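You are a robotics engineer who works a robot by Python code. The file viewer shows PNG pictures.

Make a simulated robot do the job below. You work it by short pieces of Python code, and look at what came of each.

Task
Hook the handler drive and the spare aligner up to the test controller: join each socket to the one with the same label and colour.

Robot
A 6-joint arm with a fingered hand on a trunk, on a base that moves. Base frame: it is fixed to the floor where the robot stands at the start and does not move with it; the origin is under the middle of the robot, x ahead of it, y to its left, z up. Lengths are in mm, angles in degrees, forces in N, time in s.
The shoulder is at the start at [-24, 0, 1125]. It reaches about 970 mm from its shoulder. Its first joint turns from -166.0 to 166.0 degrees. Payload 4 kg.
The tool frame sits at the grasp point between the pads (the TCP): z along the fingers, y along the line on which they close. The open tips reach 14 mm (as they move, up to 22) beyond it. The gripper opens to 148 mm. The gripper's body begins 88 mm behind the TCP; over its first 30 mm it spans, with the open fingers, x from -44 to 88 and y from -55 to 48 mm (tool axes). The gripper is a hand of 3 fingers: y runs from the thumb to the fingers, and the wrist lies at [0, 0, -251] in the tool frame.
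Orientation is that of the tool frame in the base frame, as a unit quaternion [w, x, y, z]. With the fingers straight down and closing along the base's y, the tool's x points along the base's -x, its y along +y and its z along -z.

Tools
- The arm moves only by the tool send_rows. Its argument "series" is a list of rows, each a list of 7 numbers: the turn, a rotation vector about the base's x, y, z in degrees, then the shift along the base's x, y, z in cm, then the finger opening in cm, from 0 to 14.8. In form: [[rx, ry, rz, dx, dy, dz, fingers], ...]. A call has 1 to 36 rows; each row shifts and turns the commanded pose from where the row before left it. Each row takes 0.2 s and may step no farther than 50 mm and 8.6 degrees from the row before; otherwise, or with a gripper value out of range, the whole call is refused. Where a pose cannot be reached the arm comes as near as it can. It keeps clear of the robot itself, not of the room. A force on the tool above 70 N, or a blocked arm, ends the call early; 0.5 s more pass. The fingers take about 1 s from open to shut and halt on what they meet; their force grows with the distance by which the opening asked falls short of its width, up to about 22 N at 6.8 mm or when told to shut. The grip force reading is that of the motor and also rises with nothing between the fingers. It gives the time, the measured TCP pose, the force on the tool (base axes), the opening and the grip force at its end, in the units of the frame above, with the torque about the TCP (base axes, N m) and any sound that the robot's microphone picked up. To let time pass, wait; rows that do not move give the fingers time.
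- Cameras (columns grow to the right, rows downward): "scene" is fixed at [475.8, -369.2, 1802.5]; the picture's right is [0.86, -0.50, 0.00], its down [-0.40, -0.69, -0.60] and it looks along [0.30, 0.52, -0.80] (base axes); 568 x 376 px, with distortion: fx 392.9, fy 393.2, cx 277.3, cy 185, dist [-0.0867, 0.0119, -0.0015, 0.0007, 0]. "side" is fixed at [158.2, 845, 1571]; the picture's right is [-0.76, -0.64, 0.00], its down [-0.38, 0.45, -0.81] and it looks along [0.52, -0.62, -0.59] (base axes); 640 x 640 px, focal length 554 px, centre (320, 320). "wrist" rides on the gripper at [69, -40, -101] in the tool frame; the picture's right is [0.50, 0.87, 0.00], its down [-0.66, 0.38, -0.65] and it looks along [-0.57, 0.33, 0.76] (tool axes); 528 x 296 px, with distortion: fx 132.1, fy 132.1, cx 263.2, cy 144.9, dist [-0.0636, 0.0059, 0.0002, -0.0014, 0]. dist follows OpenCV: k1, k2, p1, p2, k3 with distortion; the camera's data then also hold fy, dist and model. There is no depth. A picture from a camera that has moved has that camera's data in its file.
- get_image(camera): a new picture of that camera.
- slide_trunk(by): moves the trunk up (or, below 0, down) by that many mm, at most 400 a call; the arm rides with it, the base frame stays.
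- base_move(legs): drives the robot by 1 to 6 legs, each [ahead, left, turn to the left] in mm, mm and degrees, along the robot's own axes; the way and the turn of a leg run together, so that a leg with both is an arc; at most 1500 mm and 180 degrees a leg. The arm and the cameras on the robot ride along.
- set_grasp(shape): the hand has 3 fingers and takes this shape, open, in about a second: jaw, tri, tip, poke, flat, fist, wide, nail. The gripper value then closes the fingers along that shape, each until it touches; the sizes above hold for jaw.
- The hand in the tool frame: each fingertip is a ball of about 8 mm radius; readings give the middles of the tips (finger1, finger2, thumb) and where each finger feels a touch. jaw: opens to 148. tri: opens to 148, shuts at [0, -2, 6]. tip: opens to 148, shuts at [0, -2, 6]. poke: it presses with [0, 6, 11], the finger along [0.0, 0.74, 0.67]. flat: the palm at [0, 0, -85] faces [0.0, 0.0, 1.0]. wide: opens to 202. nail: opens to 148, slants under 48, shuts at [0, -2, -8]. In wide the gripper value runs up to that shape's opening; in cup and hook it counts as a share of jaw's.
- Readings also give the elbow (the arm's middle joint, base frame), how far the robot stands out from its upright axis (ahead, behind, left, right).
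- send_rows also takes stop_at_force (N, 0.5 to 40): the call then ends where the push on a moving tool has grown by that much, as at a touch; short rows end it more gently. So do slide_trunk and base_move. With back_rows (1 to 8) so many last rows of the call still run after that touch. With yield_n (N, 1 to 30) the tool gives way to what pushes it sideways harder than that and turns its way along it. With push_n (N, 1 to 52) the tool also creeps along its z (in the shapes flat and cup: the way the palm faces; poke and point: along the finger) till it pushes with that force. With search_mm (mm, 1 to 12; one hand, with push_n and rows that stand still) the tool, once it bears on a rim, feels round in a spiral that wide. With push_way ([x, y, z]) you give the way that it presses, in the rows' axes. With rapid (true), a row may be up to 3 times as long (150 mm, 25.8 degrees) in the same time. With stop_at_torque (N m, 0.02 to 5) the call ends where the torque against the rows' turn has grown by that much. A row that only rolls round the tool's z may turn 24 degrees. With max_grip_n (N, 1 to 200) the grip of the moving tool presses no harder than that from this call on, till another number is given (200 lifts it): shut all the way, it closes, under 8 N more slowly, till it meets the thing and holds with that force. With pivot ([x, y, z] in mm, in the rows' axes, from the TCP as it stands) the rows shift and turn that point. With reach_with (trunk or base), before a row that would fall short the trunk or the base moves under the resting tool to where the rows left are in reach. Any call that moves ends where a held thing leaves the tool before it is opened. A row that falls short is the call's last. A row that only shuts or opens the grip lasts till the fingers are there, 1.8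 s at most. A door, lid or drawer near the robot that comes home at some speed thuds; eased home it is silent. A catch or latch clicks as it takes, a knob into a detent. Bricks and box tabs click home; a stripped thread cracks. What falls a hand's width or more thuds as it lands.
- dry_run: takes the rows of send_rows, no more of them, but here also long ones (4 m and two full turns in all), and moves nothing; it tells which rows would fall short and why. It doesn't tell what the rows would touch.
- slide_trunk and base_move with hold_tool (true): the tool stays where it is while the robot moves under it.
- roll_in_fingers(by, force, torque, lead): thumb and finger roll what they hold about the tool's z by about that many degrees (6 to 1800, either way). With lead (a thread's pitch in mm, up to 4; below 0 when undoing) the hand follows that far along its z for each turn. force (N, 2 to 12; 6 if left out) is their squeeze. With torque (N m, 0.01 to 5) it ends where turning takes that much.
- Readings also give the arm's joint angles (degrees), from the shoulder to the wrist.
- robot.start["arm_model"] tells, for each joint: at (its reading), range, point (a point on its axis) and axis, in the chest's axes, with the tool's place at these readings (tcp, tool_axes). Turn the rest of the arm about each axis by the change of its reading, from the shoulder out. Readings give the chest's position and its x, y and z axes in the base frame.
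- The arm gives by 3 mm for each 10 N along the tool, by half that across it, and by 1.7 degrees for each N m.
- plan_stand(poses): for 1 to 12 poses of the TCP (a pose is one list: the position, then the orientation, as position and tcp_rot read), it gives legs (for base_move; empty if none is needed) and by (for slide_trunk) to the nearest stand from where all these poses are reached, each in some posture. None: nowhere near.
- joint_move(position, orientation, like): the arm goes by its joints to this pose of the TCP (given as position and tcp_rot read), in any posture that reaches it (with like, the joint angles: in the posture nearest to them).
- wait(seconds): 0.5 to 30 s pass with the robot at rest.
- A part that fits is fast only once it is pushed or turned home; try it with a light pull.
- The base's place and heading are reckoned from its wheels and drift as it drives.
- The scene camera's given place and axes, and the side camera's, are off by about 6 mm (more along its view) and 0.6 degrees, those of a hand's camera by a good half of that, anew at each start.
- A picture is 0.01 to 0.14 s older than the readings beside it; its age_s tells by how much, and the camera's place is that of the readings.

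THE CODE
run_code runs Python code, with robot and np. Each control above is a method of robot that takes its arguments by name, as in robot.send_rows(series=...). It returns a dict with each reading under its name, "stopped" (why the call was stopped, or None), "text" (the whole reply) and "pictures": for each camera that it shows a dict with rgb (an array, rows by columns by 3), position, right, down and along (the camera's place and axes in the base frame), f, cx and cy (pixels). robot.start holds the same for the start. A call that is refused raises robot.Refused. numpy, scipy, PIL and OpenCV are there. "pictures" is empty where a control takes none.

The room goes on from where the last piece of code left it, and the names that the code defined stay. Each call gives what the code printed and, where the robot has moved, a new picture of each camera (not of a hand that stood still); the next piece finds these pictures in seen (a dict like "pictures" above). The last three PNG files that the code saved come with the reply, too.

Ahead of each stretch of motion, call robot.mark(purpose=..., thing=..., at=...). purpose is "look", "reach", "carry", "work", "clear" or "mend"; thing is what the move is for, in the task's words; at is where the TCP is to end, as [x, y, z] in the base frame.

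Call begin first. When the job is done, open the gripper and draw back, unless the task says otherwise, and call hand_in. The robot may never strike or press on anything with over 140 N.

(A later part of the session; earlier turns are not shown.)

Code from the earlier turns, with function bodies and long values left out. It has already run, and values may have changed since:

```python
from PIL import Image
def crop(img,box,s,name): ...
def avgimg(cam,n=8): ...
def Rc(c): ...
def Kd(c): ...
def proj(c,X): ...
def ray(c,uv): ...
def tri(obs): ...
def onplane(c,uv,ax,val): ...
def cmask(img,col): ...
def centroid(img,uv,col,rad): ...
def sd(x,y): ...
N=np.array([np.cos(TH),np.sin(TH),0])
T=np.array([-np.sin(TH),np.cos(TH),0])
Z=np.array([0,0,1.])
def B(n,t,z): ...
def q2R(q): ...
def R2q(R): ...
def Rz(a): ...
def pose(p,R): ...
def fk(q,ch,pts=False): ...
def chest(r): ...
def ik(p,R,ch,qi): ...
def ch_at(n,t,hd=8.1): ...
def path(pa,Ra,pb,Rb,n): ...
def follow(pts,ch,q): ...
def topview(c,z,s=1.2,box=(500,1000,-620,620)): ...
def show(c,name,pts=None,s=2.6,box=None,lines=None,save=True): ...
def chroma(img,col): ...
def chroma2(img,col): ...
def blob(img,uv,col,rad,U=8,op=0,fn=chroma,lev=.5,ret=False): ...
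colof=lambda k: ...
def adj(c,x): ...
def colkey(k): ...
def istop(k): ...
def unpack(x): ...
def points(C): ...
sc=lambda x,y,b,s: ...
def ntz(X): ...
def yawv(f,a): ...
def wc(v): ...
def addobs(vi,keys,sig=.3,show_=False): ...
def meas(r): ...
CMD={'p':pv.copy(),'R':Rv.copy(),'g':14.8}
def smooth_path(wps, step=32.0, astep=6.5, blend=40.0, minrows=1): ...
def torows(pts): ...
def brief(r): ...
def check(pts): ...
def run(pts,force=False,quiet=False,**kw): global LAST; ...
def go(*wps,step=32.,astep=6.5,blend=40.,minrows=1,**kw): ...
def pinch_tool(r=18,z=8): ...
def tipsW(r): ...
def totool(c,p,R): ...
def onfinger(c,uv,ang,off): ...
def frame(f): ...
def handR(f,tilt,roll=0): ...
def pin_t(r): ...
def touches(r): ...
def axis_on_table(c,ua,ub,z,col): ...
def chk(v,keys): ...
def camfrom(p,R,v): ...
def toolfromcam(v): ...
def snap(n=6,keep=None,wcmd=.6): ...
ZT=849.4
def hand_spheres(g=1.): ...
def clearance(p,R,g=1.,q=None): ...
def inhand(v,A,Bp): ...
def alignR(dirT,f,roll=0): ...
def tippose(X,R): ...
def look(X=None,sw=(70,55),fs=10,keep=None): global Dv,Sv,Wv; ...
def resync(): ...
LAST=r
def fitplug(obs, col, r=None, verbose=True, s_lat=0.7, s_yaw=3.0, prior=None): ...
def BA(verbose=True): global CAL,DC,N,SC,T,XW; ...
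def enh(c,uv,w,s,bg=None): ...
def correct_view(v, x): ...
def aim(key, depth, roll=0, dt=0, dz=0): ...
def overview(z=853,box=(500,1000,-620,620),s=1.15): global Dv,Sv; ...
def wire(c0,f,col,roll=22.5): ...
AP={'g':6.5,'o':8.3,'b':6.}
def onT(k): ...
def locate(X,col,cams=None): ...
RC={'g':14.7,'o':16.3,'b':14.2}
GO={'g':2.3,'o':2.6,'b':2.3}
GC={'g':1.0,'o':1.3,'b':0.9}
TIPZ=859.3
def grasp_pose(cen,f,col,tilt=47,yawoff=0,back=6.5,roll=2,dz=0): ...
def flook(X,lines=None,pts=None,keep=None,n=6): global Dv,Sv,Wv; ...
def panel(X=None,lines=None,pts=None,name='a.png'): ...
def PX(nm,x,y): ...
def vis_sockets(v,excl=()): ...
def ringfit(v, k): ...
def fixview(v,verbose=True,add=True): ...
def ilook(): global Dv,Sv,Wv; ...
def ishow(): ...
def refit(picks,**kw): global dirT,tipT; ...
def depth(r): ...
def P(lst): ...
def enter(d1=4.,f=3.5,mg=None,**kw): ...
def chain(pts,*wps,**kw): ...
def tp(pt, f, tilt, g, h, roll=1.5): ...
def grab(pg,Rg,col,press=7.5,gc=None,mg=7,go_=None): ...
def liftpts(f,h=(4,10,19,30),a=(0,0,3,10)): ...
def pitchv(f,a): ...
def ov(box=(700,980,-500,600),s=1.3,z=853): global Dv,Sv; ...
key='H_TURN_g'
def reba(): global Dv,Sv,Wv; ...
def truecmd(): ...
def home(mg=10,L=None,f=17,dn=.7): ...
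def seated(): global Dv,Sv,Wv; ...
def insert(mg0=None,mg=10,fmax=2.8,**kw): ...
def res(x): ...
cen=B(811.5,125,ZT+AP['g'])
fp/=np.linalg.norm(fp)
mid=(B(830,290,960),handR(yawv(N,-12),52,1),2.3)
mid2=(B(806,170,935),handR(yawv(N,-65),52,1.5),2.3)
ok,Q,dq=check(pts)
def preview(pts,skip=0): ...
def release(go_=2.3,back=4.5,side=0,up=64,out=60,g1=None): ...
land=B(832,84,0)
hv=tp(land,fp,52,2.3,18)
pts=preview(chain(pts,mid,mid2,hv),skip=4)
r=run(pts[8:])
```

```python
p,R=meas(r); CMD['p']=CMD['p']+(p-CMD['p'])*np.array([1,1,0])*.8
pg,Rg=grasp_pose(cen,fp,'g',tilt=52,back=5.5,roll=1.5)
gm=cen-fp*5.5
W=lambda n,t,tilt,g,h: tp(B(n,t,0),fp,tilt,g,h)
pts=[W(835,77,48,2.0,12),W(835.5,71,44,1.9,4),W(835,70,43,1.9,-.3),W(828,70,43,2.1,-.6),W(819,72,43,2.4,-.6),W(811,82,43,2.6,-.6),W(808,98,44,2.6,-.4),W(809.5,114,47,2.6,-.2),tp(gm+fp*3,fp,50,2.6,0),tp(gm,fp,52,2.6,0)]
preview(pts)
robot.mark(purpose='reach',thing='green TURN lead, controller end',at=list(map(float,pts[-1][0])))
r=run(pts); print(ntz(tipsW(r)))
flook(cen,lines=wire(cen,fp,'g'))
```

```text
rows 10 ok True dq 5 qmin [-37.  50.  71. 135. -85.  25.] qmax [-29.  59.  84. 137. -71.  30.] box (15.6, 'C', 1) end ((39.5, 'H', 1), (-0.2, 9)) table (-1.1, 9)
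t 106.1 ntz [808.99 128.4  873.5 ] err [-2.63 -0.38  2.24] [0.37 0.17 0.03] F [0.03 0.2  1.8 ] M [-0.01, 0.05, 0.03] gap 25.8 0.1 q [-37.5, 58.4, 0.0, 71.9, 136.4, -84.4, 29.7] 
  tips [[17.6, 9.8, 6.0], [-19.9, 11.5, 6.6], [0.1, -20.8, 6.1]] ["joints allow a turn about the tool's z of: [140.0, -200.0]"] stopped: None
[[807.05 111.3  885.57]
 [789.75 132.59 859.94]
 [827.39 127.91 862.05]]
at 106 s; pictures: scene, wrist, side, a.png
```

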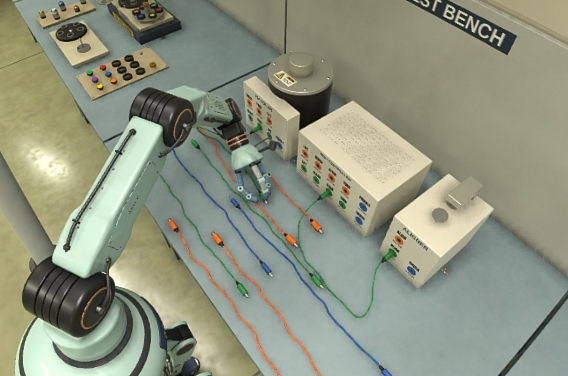

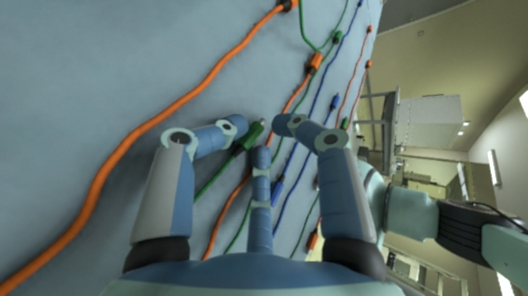

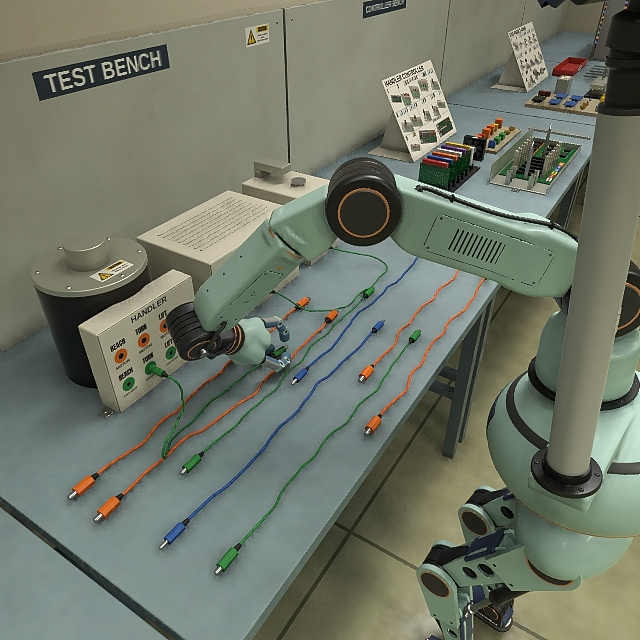

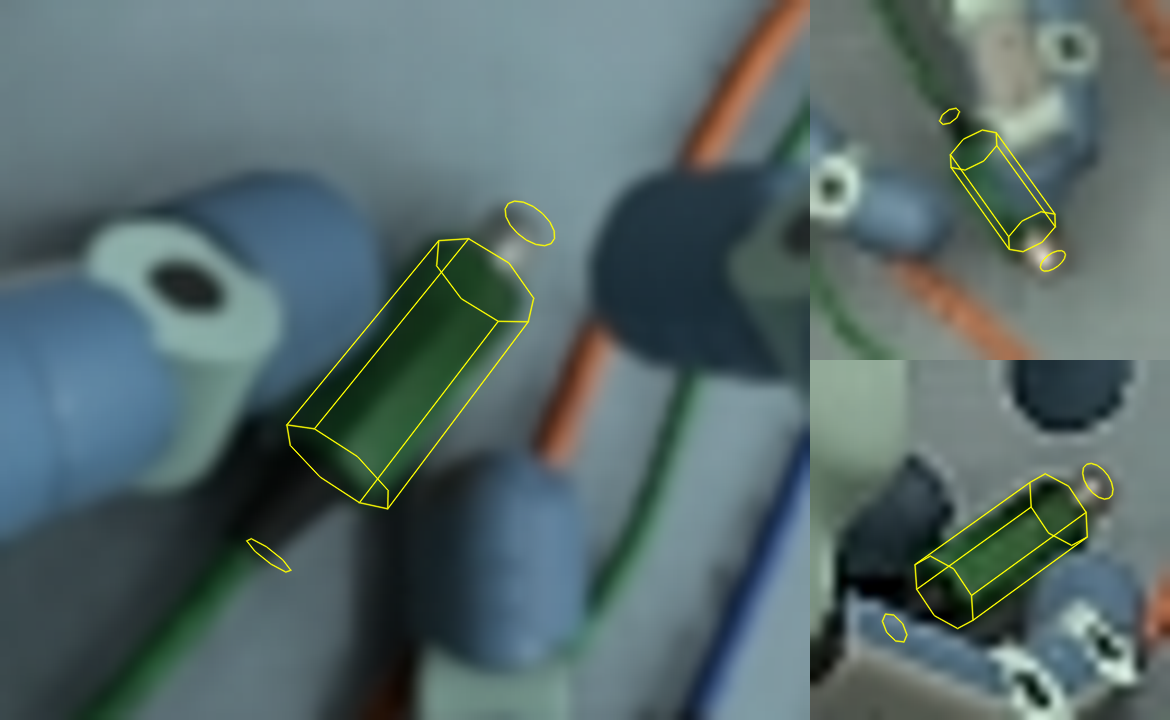

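```python
def grab2(pg,Rg,col,press=7.5,gc=None,mg=7,pre=()):
    gc=gc or GC[col]; go_=GO[col]
    pts=list(pre)+[(pg-Z*1.8,Rg,go_),(pg-Z*3.6,Rg,gc),(pg-Z*5.2,Rg,gc),(pg-Z*(press-.8),Rg,gc),(pg-Z*press,Rg,gc),(pg-Z*press,Rg,gc)]
    r=run(pts,max_grip_n=mg); ft=np.array(r['fingertips']); print('tips',ntz(tipsW(r)).ravel(),'pinch dist',np.linalg.norm(ft[1]-ft[2]).round(1)); return r
col='g'; key='C_TURN_g'
pg,Rg=grasp_pose(cen,fp,'g',tilt=52,back=5.5,roll=1.0); pg=pg+N*2.5
robot.mark(purpose='reach',thing='green TURN lead, controller end',at=list(map(float,pg)))
r=grab2(pg,Rg,col,pre=[(pg-Z*.5,Rg,2.3)])
flook(cen,lines=wire(cen,fp,'g'))
```

```text
t 107.6 ntz [814.37 131.72 867.2 ] err [-0.12  1.04  4.02] [0.43 0.1  0.11] F [-0.27  1.04  8.6 ] M [-0.04, -0.02, -0.02] gap 13.4 7.3 q [-37.4, 59.9, 0.0, 69.6, 136.7, -85.0, 28.8] 
  tips [[6.1, 3.8, 2.7], [-10.1, 10.6, 5.1], [-0.5, -13.1, 5.3]] ['touch: [[4.4, 4.7, 12.6], [-8.3, 4.9, 4.8], [-3.2, -10.8, 8.1]]', "joints allow a turn about the tool's z of: [140.0, -200.0]"] stopped: None
tips [813.33 125.22 871.14 800.12 131.48 861.11 825.55 130.63 858.61] pinch dist 25.6
at 108 s; pictures: scene, wrist, side, a.png
```

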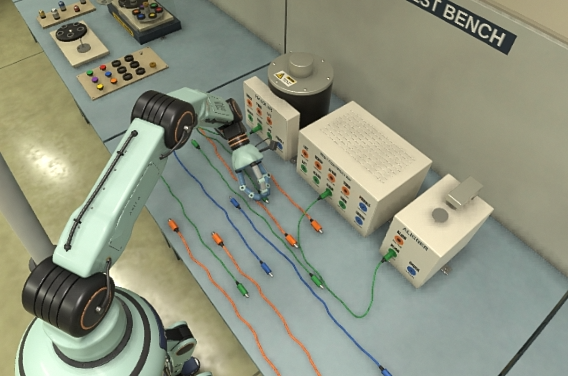

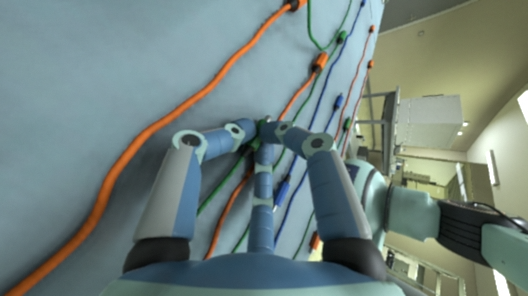

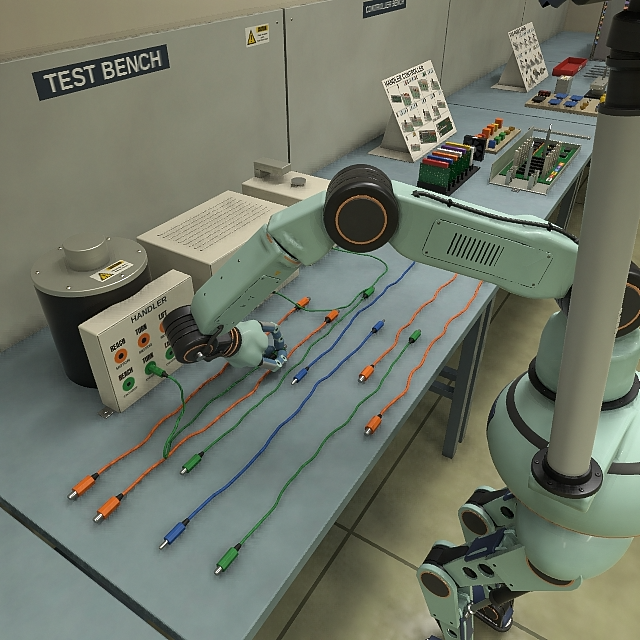

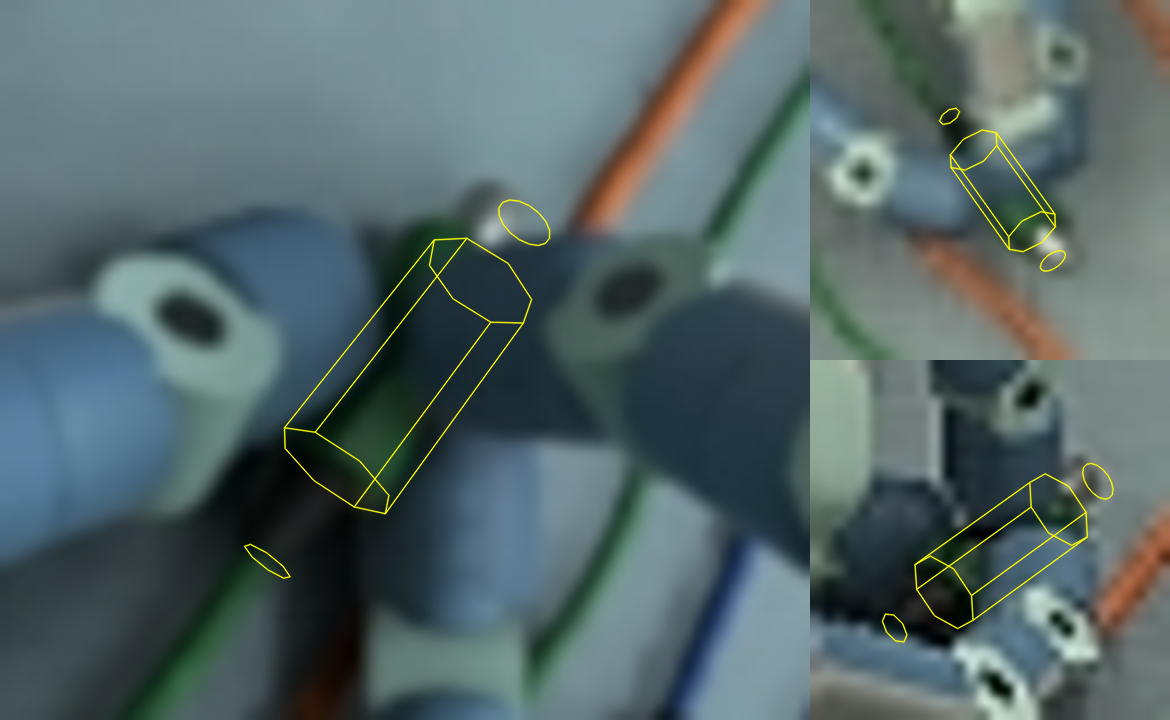

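```python
ft=np.array(r['fingertips']); f2=yawv(fp,3)
dirT=Rg.T@f2; tipT=(ft[1]+ft[2])/2+Rg.T@(f2*29.5-Z*3)
Rt=alignR(dirT,N); pt=tippose(XW[key]-N*14,Rt); g=CMD['g']
pts=liftpts(fp)
pts=chain(pts,(B(812,60,945),handR(yawv(N,-62),52,1),g),(B(840,-35,945),handR(yawv(N,-14),52,1),g),(pt-N*22+Z*8,Rt,g),(pt,Rt,g),step=28)
preview(pts)
robot.mark(purpose='carry',thing='green TURN lead to the controller',at=list(map(float,pt)))
r=run(pts); ilook()
```

```text
rows 24 ok True dq 13 qmin [-37.  24.  69.  -5. -86.  26.] qmax [ -0.  60. 133. 136. -34.  62.] box (20.6, 'C', 5) end ((20.6, 'C', 5), (39.6, 9)) table (-0.9, 9)
t 112.4 ntz [853.13 -40.06 936.1 ] err [-54.88  13.14  28.63] [ 0.41  0.5  -8.28] F [-0.58  0.18 -0.3 ] M [-0.04, -0.04, 0.0] gap 9.7 4.3 q [-5.3, 26.1, 0.0, 131.3, 12.2, -36.9, 55.8] 
  tips [[7.1, 4.1, 4.6], [-6.9, 4.9, 3.9], [-0.5, -9.6, 3.6]] ["joints allow a turn about the tool's z of: [110.0, -220.0]", 'stopped in row 22: the held thing left the tool; the commanded pose is now the measured one'] stopped: stopped in row 22: the held thing left the tool; the commanded pose is now the measured one

 true-cmd [-21.8    4.57  11.45] rot [0. 0. 0.] rms None
tip-socket [-36.06   2.15  11.36] dir [ 1.   -0.08 -0.  ]
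at 112 s; pictures: scene, wrist, side, a.png, b.png
```

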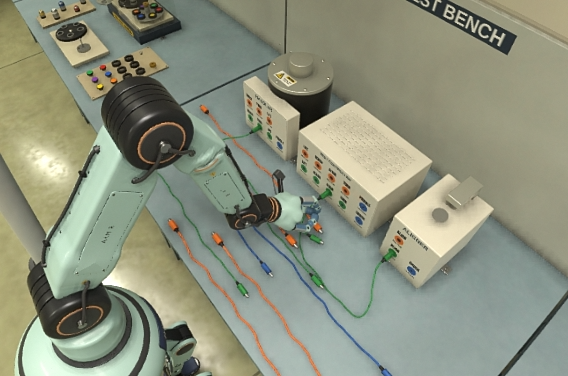

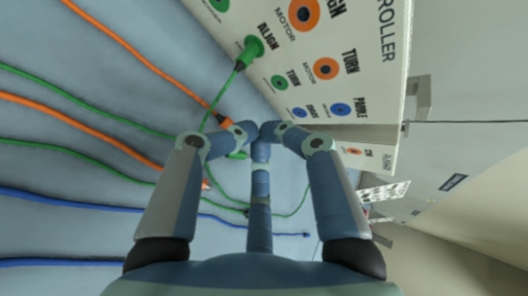

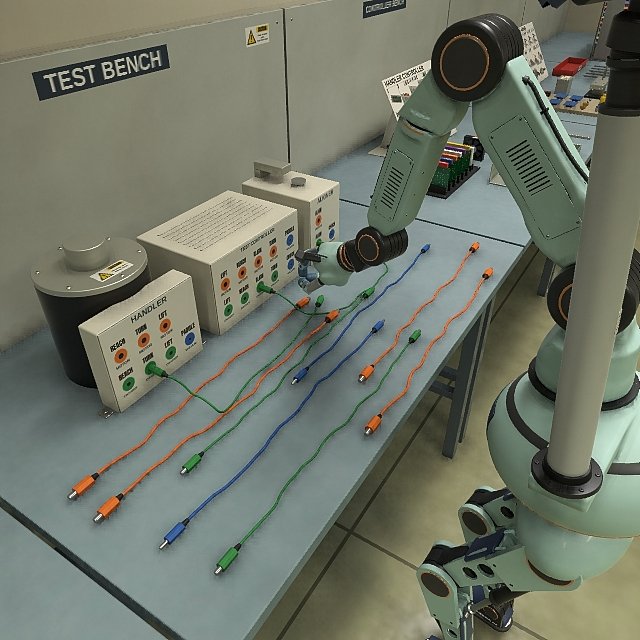

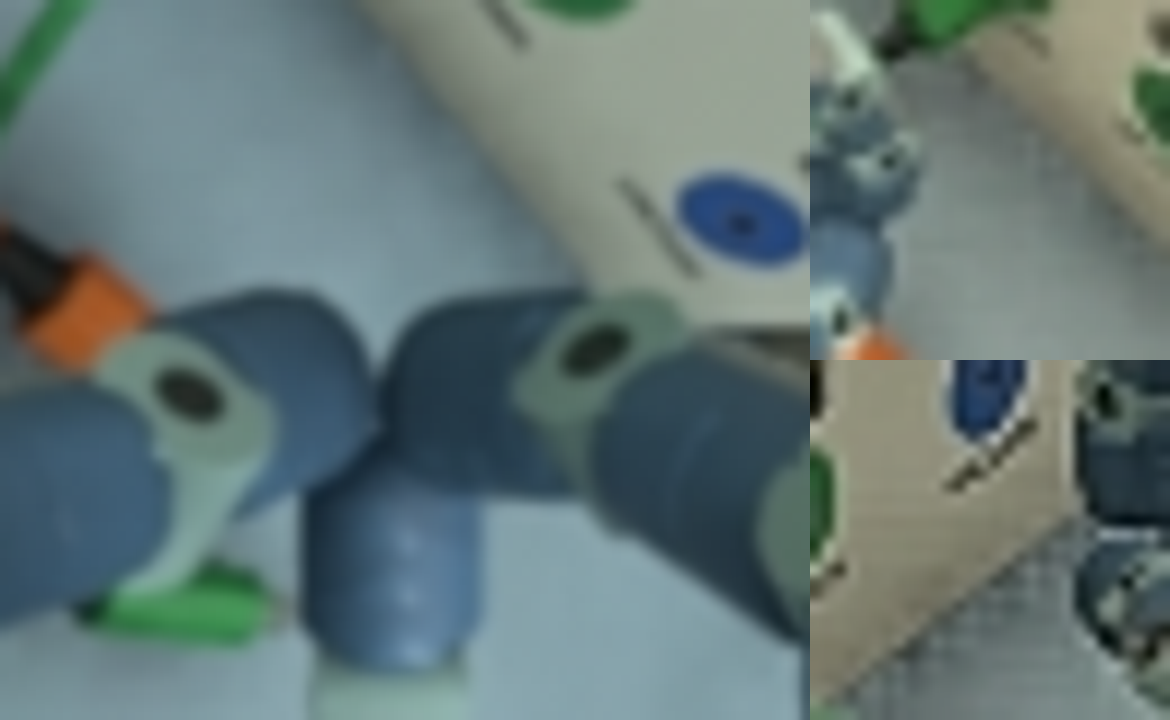

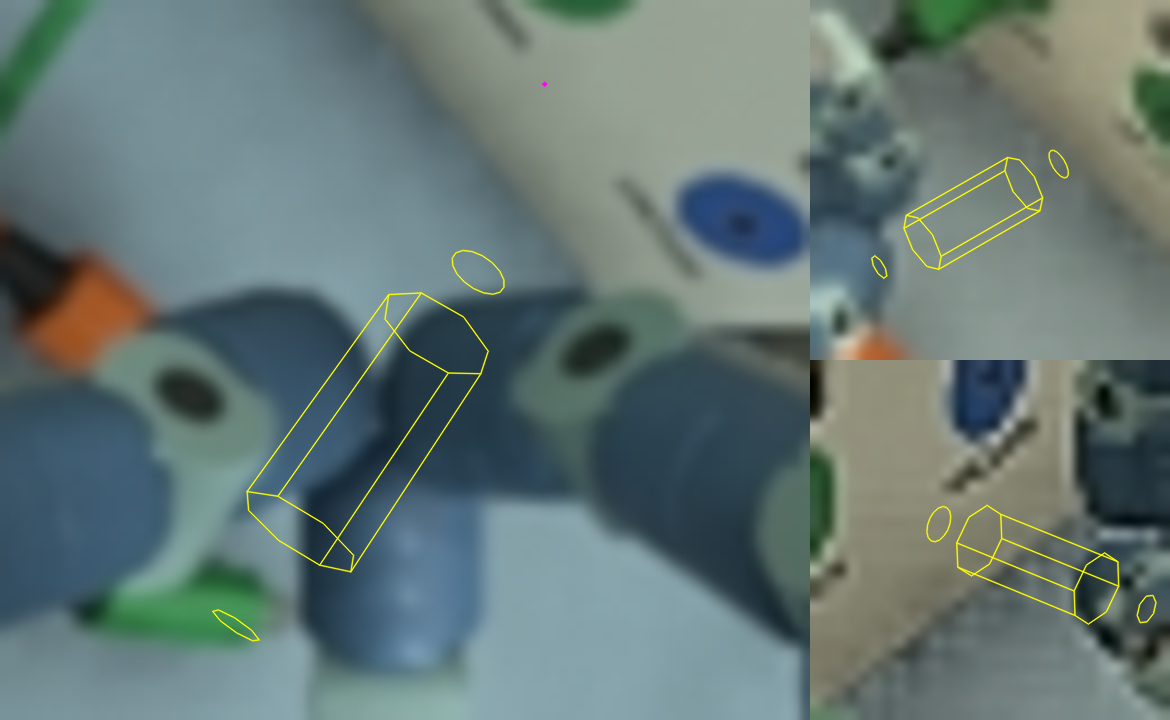

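```python
resync(); print(ntz(CMD['p']))
ov((700,960,-220,140),s=3)
Wv=snap(8); Image.fromarray(Wv['rgb'] if 'rgb' in Wv else wc(Wv)['rgb']).crop((150,70,330,250)).resize((900,900),Image.BICUBIC).save('a.png')
```

```text
[853.13 -40.06 936.1 ]
at 112 s; pictures: c.png, a.png
```

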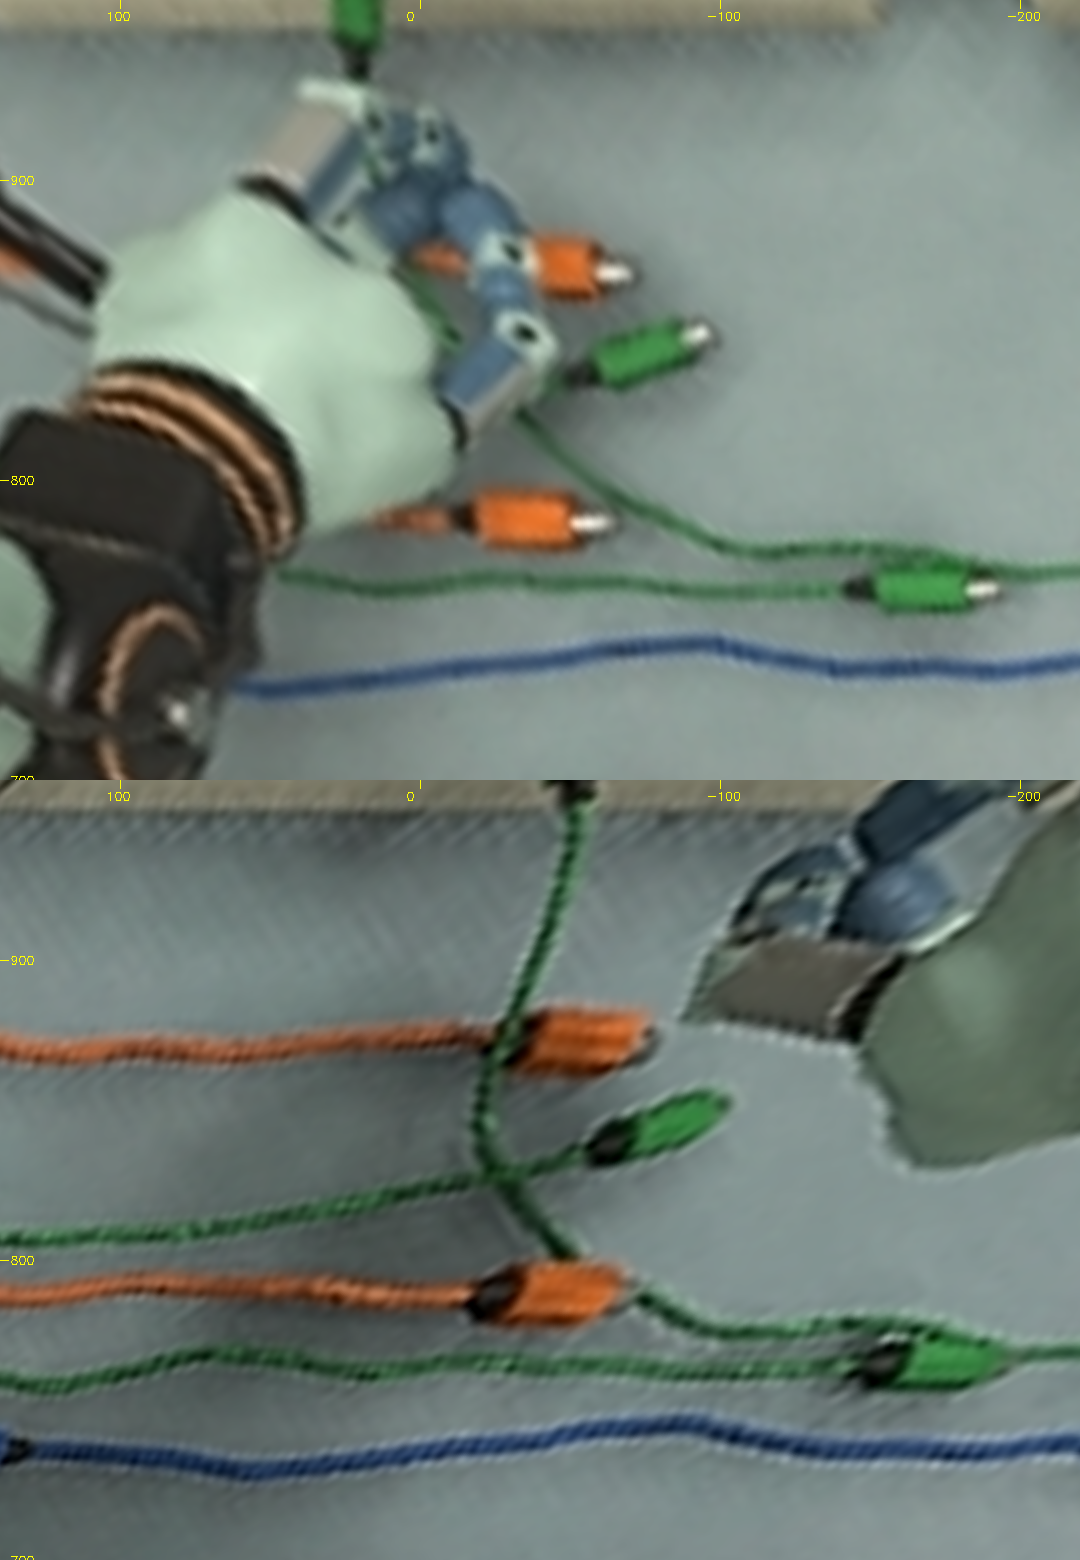

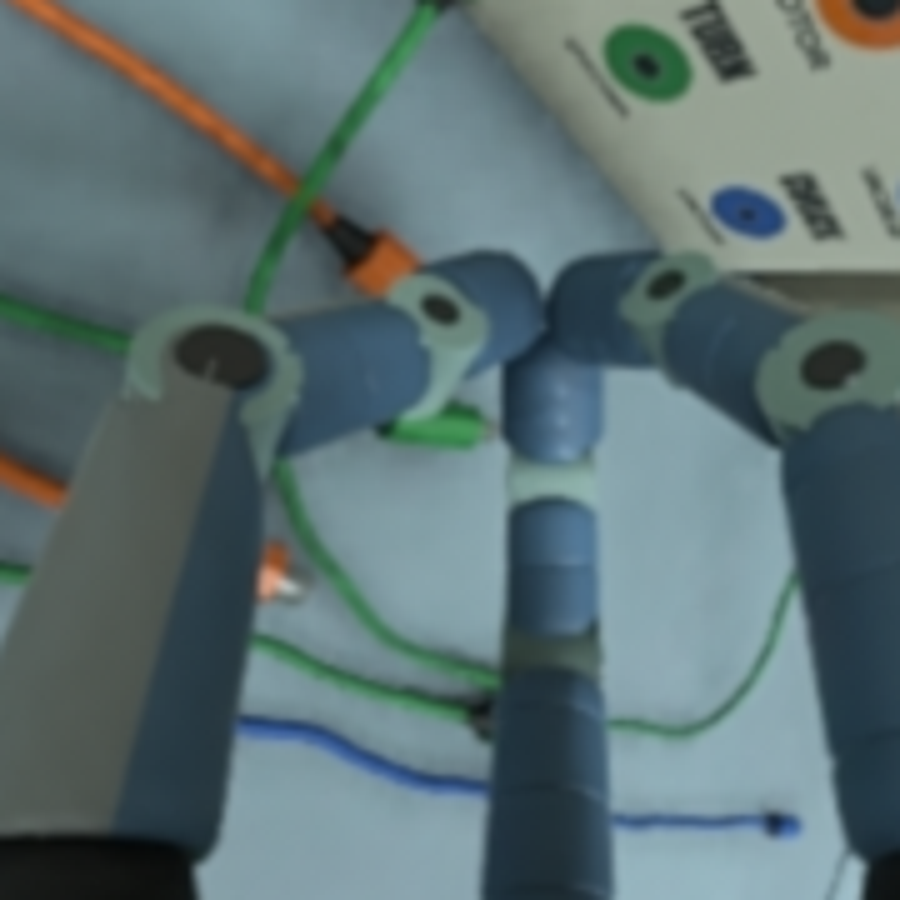

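```python
cen=B(842,-76,ZT+AP['g']); fp=yawv(N,-69)
flook(cen,lines=wire(cen,fp,'g')); Image.open('a.png').save('b.png'); panel(cen)
```

```text
at 112 s; pictures: b.png, a.png
```

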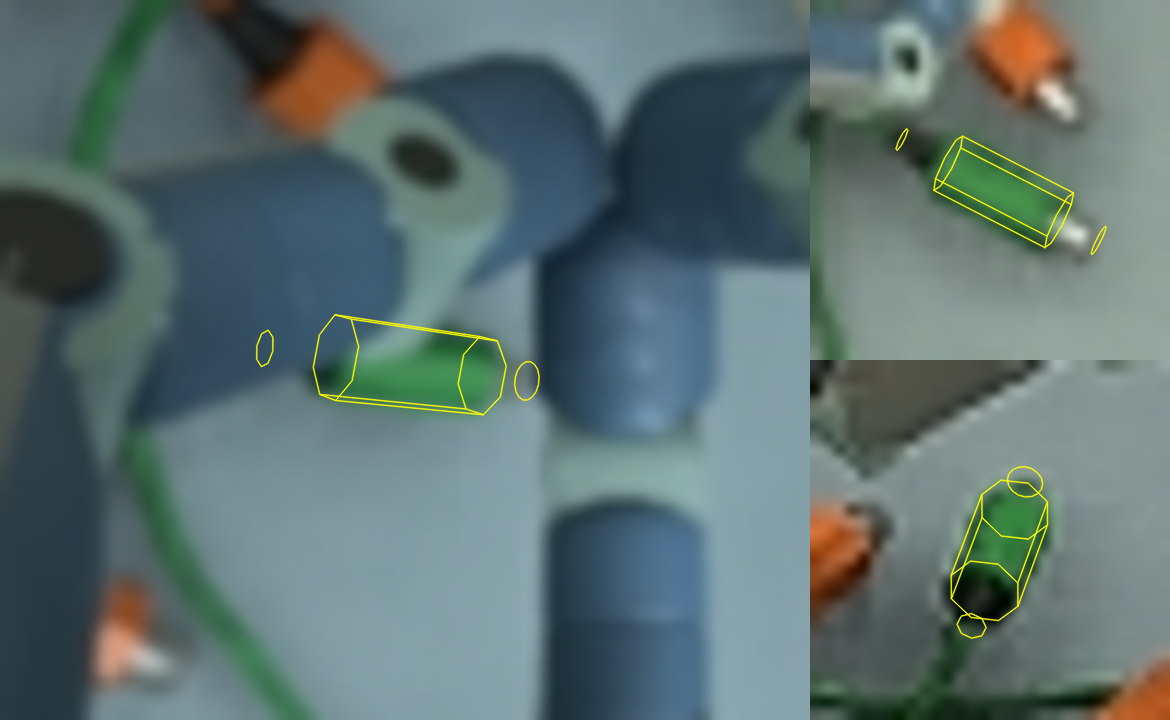

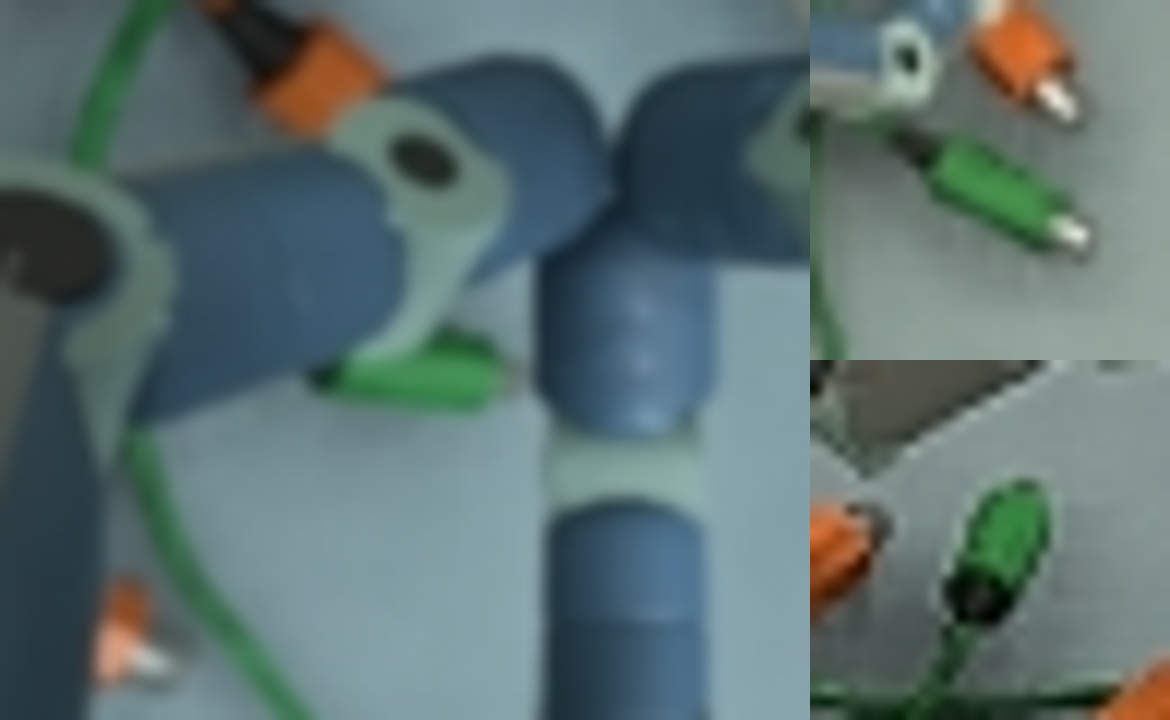

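```python
cen=B(841.7,-75.3,ZT+AP['g']); fp=yawv(N,-69.5)
pg,Rg=grasp_pose(cen,fp,'g',tilt=52,back=5.0,roll=1.5,yawoff=4)
CMD['g']=1.0
pts=smooth_path([(pg+Z*45-fp*3,Rg,2.15),(pg+Z*15,Rg,2.15)])
preview(pts)
robot.mark(purpose='mend',thing='green TURN lead, controller end',at=list(map(float,pg)))
r=run(pts); print(ntz(tipsW(r)))
flook(cen,lines=wire(cen,fp,'g'),pts=[np.r_[x[:2],TIPZ] for x in tipsW(r)[1:]])
```

```text
rows 12 ok True dq 10 qmin [-19.  26. 110.  16. -52.  31.] qmax [ -6.  41. 131.  94. -37.  54.] box (47.3, 'C', 1) end ((47.3, 'C', 1), (15.2, 9)) table (15.2, 9)
t 115.2 ntz [840.28 -70.84 886.  ] err [ 0.64 -0.31  0.33] [ 0.24 -0.12 -0.05] F [-0.41 -0.05  0.2 ] M [0.0, 0.01, 0.02] gap 20.5 0.0 q [-19.1, 40.9, 0.0, 110.0, 92.9, -52.2, 34.1] 
  tips [[16.0, 9.6, 6.4], [-16.3, 9.0, 6.4], [0.6, -17.9, 5.9]] ["joints allow a turn about the tool's z of: [130.0, -200.0]"] stopped: None
[[846.55 -86.18 896.71]
 [825.71 -76.47 874.01]
 [854.71 -63.66 876.21]]
at 115 s; pictures: scene, wrist, side, a.png
```

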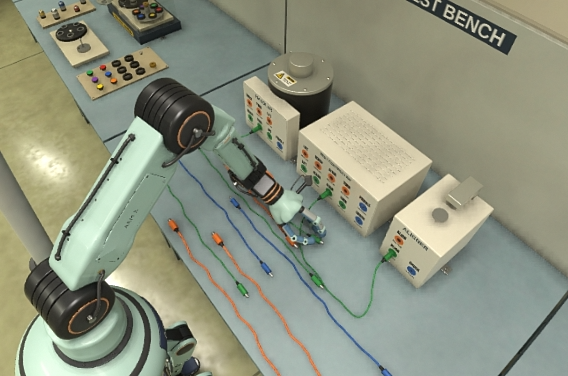

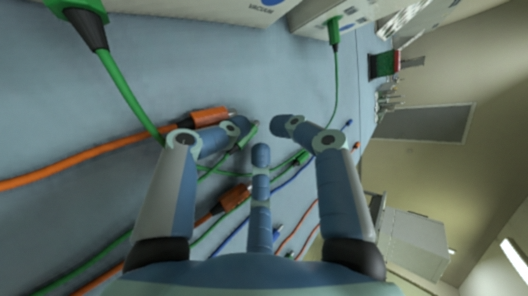

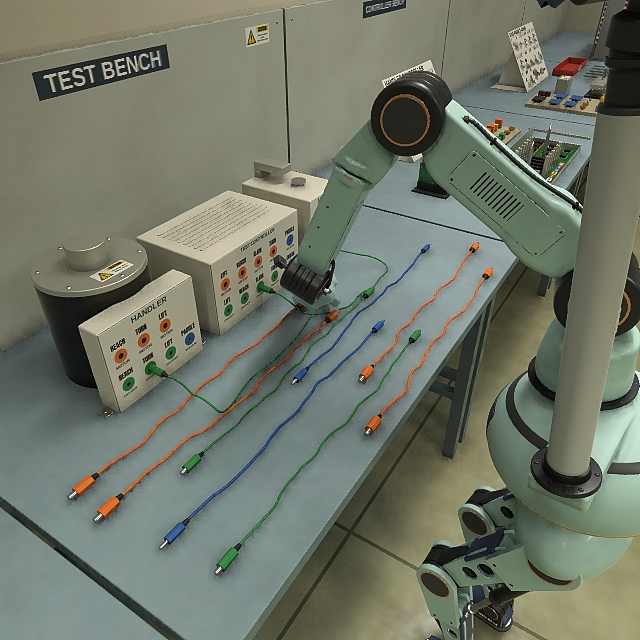

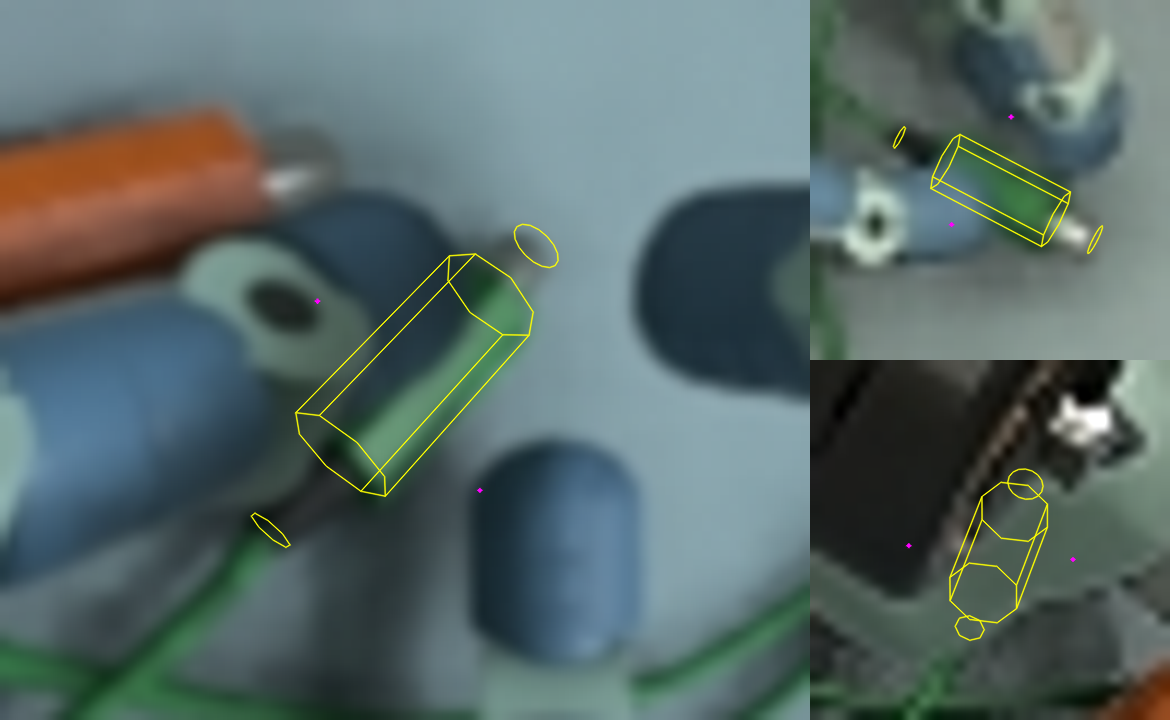

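```python
def touchW(r):
    p,R=meas(r); import re
    line=[l for l in r['text'].split('\n') if l.startswith('touch:')]
    if not line: return None
    return [ntz(p+R@np.array(eval(x))).round(1).tolist() for x in re.findall(r'\[[-\d\., ]+\]',line[0][7:][1:-1])]
r=grab(pg,Rg,col,go_=2.15); print(touchW(r))
flook(cen,lines=wire(cen,fp,'g'))
```

```text
t 117.4 ntz [841.34 -69.67 867.9 ] err [1.7  0.86 4.73] [0.11 0.24 0.17] F [ 2.14  0.93 13.9 ] M [0.08, 0.39, -0.05] gap 10.2 1.9 q [-19.0, 43.7, 0.0, 108.6, 92.0, -52.1, 35.4] 
  tips [[7.2, 4.1, 3.4], [-5.7, 10.9, 4.5], [0.7, -11.9, 4.7]] ['touch: [-, [-41.4, 21.9, -31.3], [-3.4, -7.8, 7.6]]', "joints allow a turn about the tool's z of: [130.0, -210.0]"] stopped: None
tips [844.54 -76.78 872.31 831.83 -78.28 865.23 851.34 -65.51 861.05] pinch dist 23.7
[[788.6, -49.9, 866.8], [846.9, -69.0, 857.9]]
at 117 s; pictures: scene, wrist, side, a.png
```

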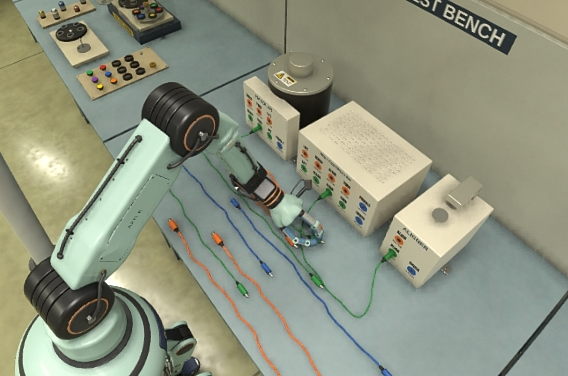

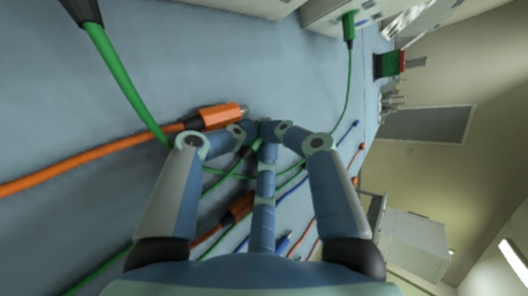

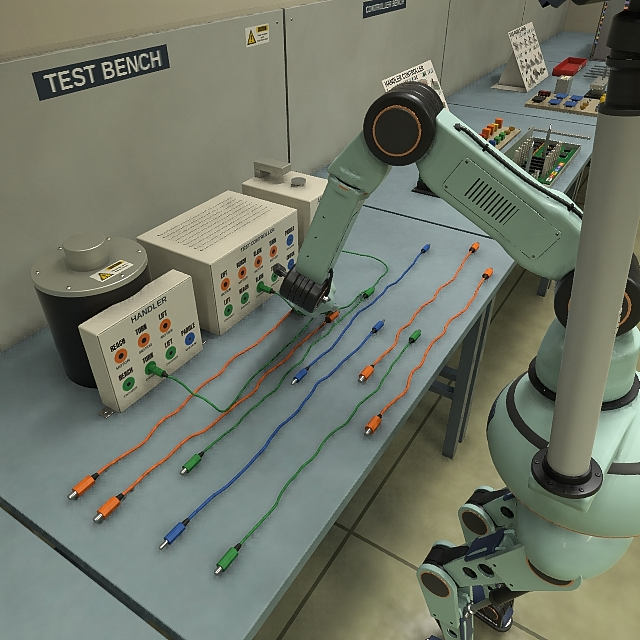

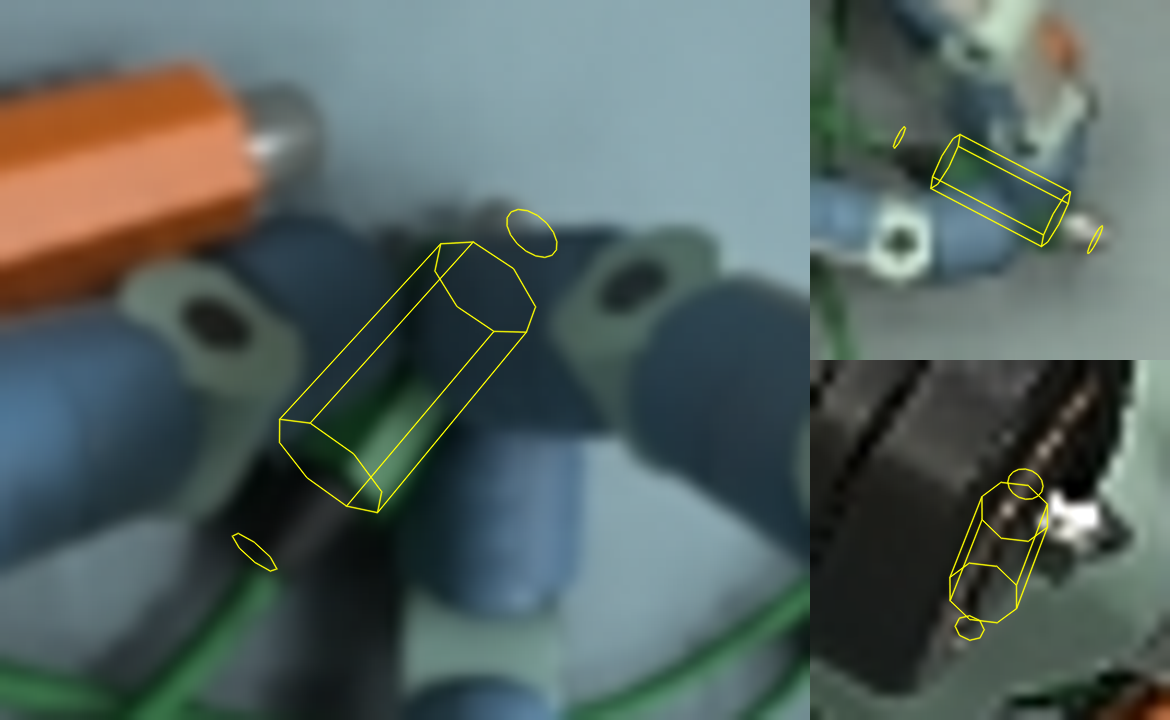

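```python
f0=yawv(fp,4); gm=cen-fp*5
pts=[tp(gm,f0,51,2.15,-1),tp(gm,f0,47,2.15,1.5),tp(gm,f0,42,2.15,1),tp(gm,f0,38,2.15,0),tp(gm,f0,38,2.15,-1.5)]
a=tp(gm,f0,38,2.15,-2.5); pts+=[(a[0],a[1],1.0),(a[0]-Z*1,a[1],1.0),(a[0]-Z*1,a[1],1.0)]
preview(pts)
robot.mark(purpose='mend',thing='green TURN lead, controller end',at=list(map(float,a[0])))
r=run(pts,max_grip_n=6); print(ntz(tipsW(r)),touchW(r)); ft=np.array(r['fingertips']); print(np.linalg.norm(ft[1]-ft[2]))
flook(cen,lines=wire(cen,fp,'g'))
```

```text
rows 8 ok True dq 6 qmin [-19.  38. 108.  92. -51.  19.] qmax [-14.  43. 109. 104. -38.  35.] box (35.0, 'C', 1) end ((35.0, 'C', 1), (-2.2, 9)) table (-2.2, 9)
t 119.4 ntz [843.13 -74.45 868.  ] err [ 1.9  -0.36  1.7 ] [ 0.17 -0.31  0.04] F [1.21 1.55 3.8 ] M [0.05, -0.06, 0.03] gap 17.6 6.2 q [-13.8, 38.5, 0.0, 108.2, 103.2, -38.3, 20.3] 
  tips [[9.5, 4.3, 3.7], [-12.5, 7.8, 5.0], [-0.3, -15.3, 4.5]] ['touch: [[5.8, 5.8, 11.6], [-10.1, 2.5, 5.5], [-4.5, -12.4, 9.4]]', "joints allow a turn about the tool's z of: [150.0, -190.0]"] stopped: None
[[848.3  -83.58 871.51]
 [830.56 -77.57 859.38]
 [853.85 -65.75 860.01]] [[846.9, -87.4, 863.7], [835.8, -75.0, 858.8], [850.3, -68.8, 854.7]]
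26.128528469854555
at 119 s; pictures: scene, wrist, side, a.png
```

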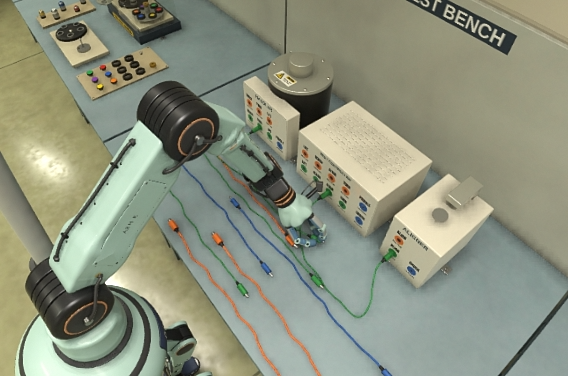

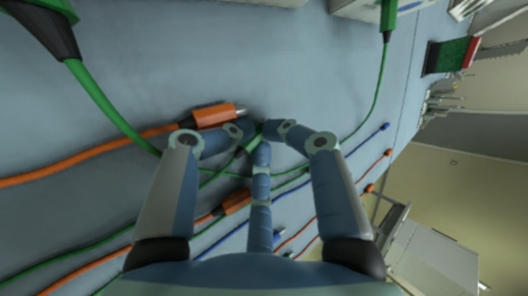

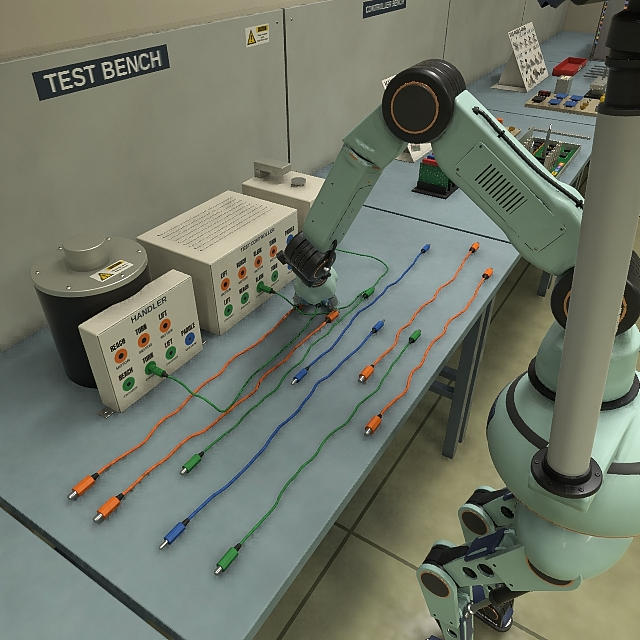

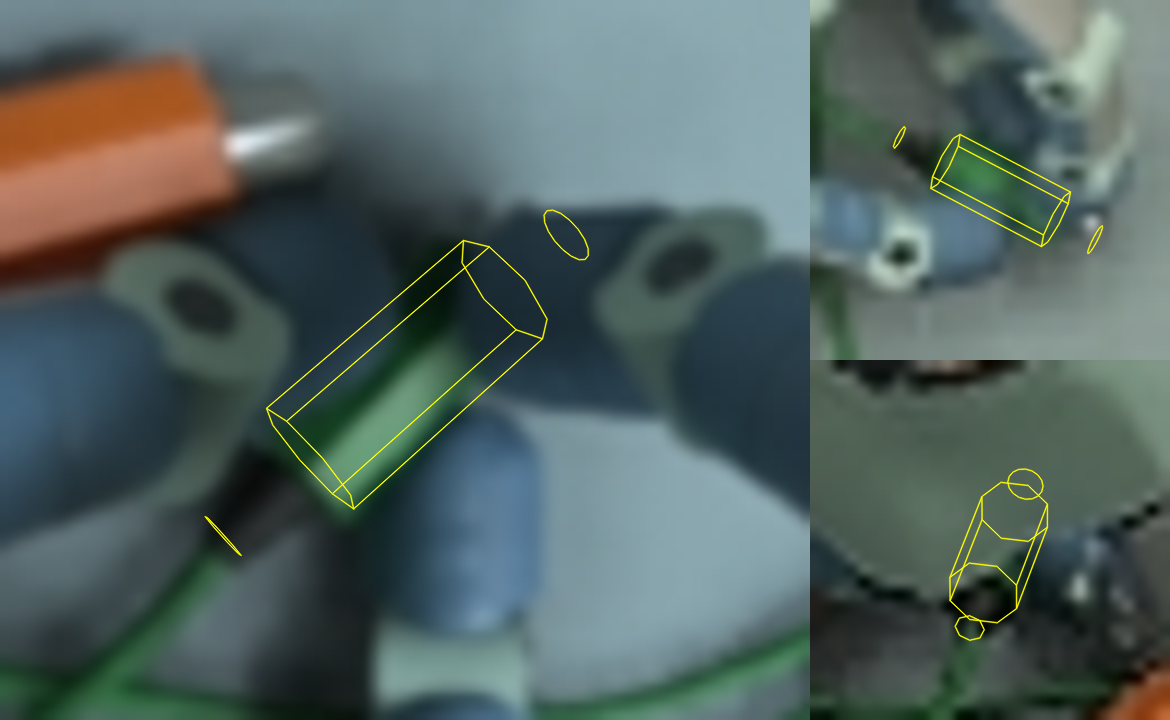

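```python
f1=yawv(N,-60); cen2=B(842,-134,ZT+AP['g']); gm2=cen2-f1*5
def lerp(a,b,s): return a+(b-a)*s
pts=[]
for s,h in ((0,-.5),(.1,2),(.35,3),(.65,3),(.9,1.5),(1,-1),(1,-2)):
    q=tp(lerp(gm,gm2,s),yawv(N,lerp(-65.5,-60,s)),38,2.15,h); pts.append((q[0],q[1],1.0))
pts+=[tp(gm2,f1,38,2.15,-1),tp(gm2,f1,42,2.3,.5),tp(gm2,f1,48,2.3,1),tp(gm2,f1,53,2.3,1)]
preview(pts)
robot.mark(purpose='mend',thing='green TURN lead, controller end',at=list(map(float,pts[-1][0])))
r=run(pts); print(ntz(tipsW(r)),touchW(r))
cen,fp=cen2,f1
flook(cen,lines=wire(cen,fp,'g'))
```

```text
rows 11 ok True dq 8 qmin [-14.  37. 109.  75. -48.  20.] qmax [ -6.  41. 115. 104. -32.  41.] box (35.0, 'C', 1) end ((56.4, 'C', 1), (0.9, 9)) table (-1.6, 9)
t 122.2 ntz [ 841.39 -131.71  871.4 ] err [ 1.61 -0.96 -0.29] [ 0.   -0.22  0.34] F [-0.24 -0.27 -0.1 ] M [0.0, -0.03, -0.01] gap 24.0 0.0 q [-11.1, 41.5, 0.0, 114.6, 75.0, -48.5, 41.6] 
  tips [[15.8, 8.9, 4.9], [-17.0, 10.0, 5.1], [0.8, -19.4, 6.7]] ["joints allow a turn about the tool's z of: [130.0, -210.0]"] stopped: None
[[ 848.74 -144.56  882.97]
 [ 825.97 -138.71  860.06]
 [ 856.49 -122.83  860.68]] None
at 122 s; pictures: scene, wrist, side, a.png
```

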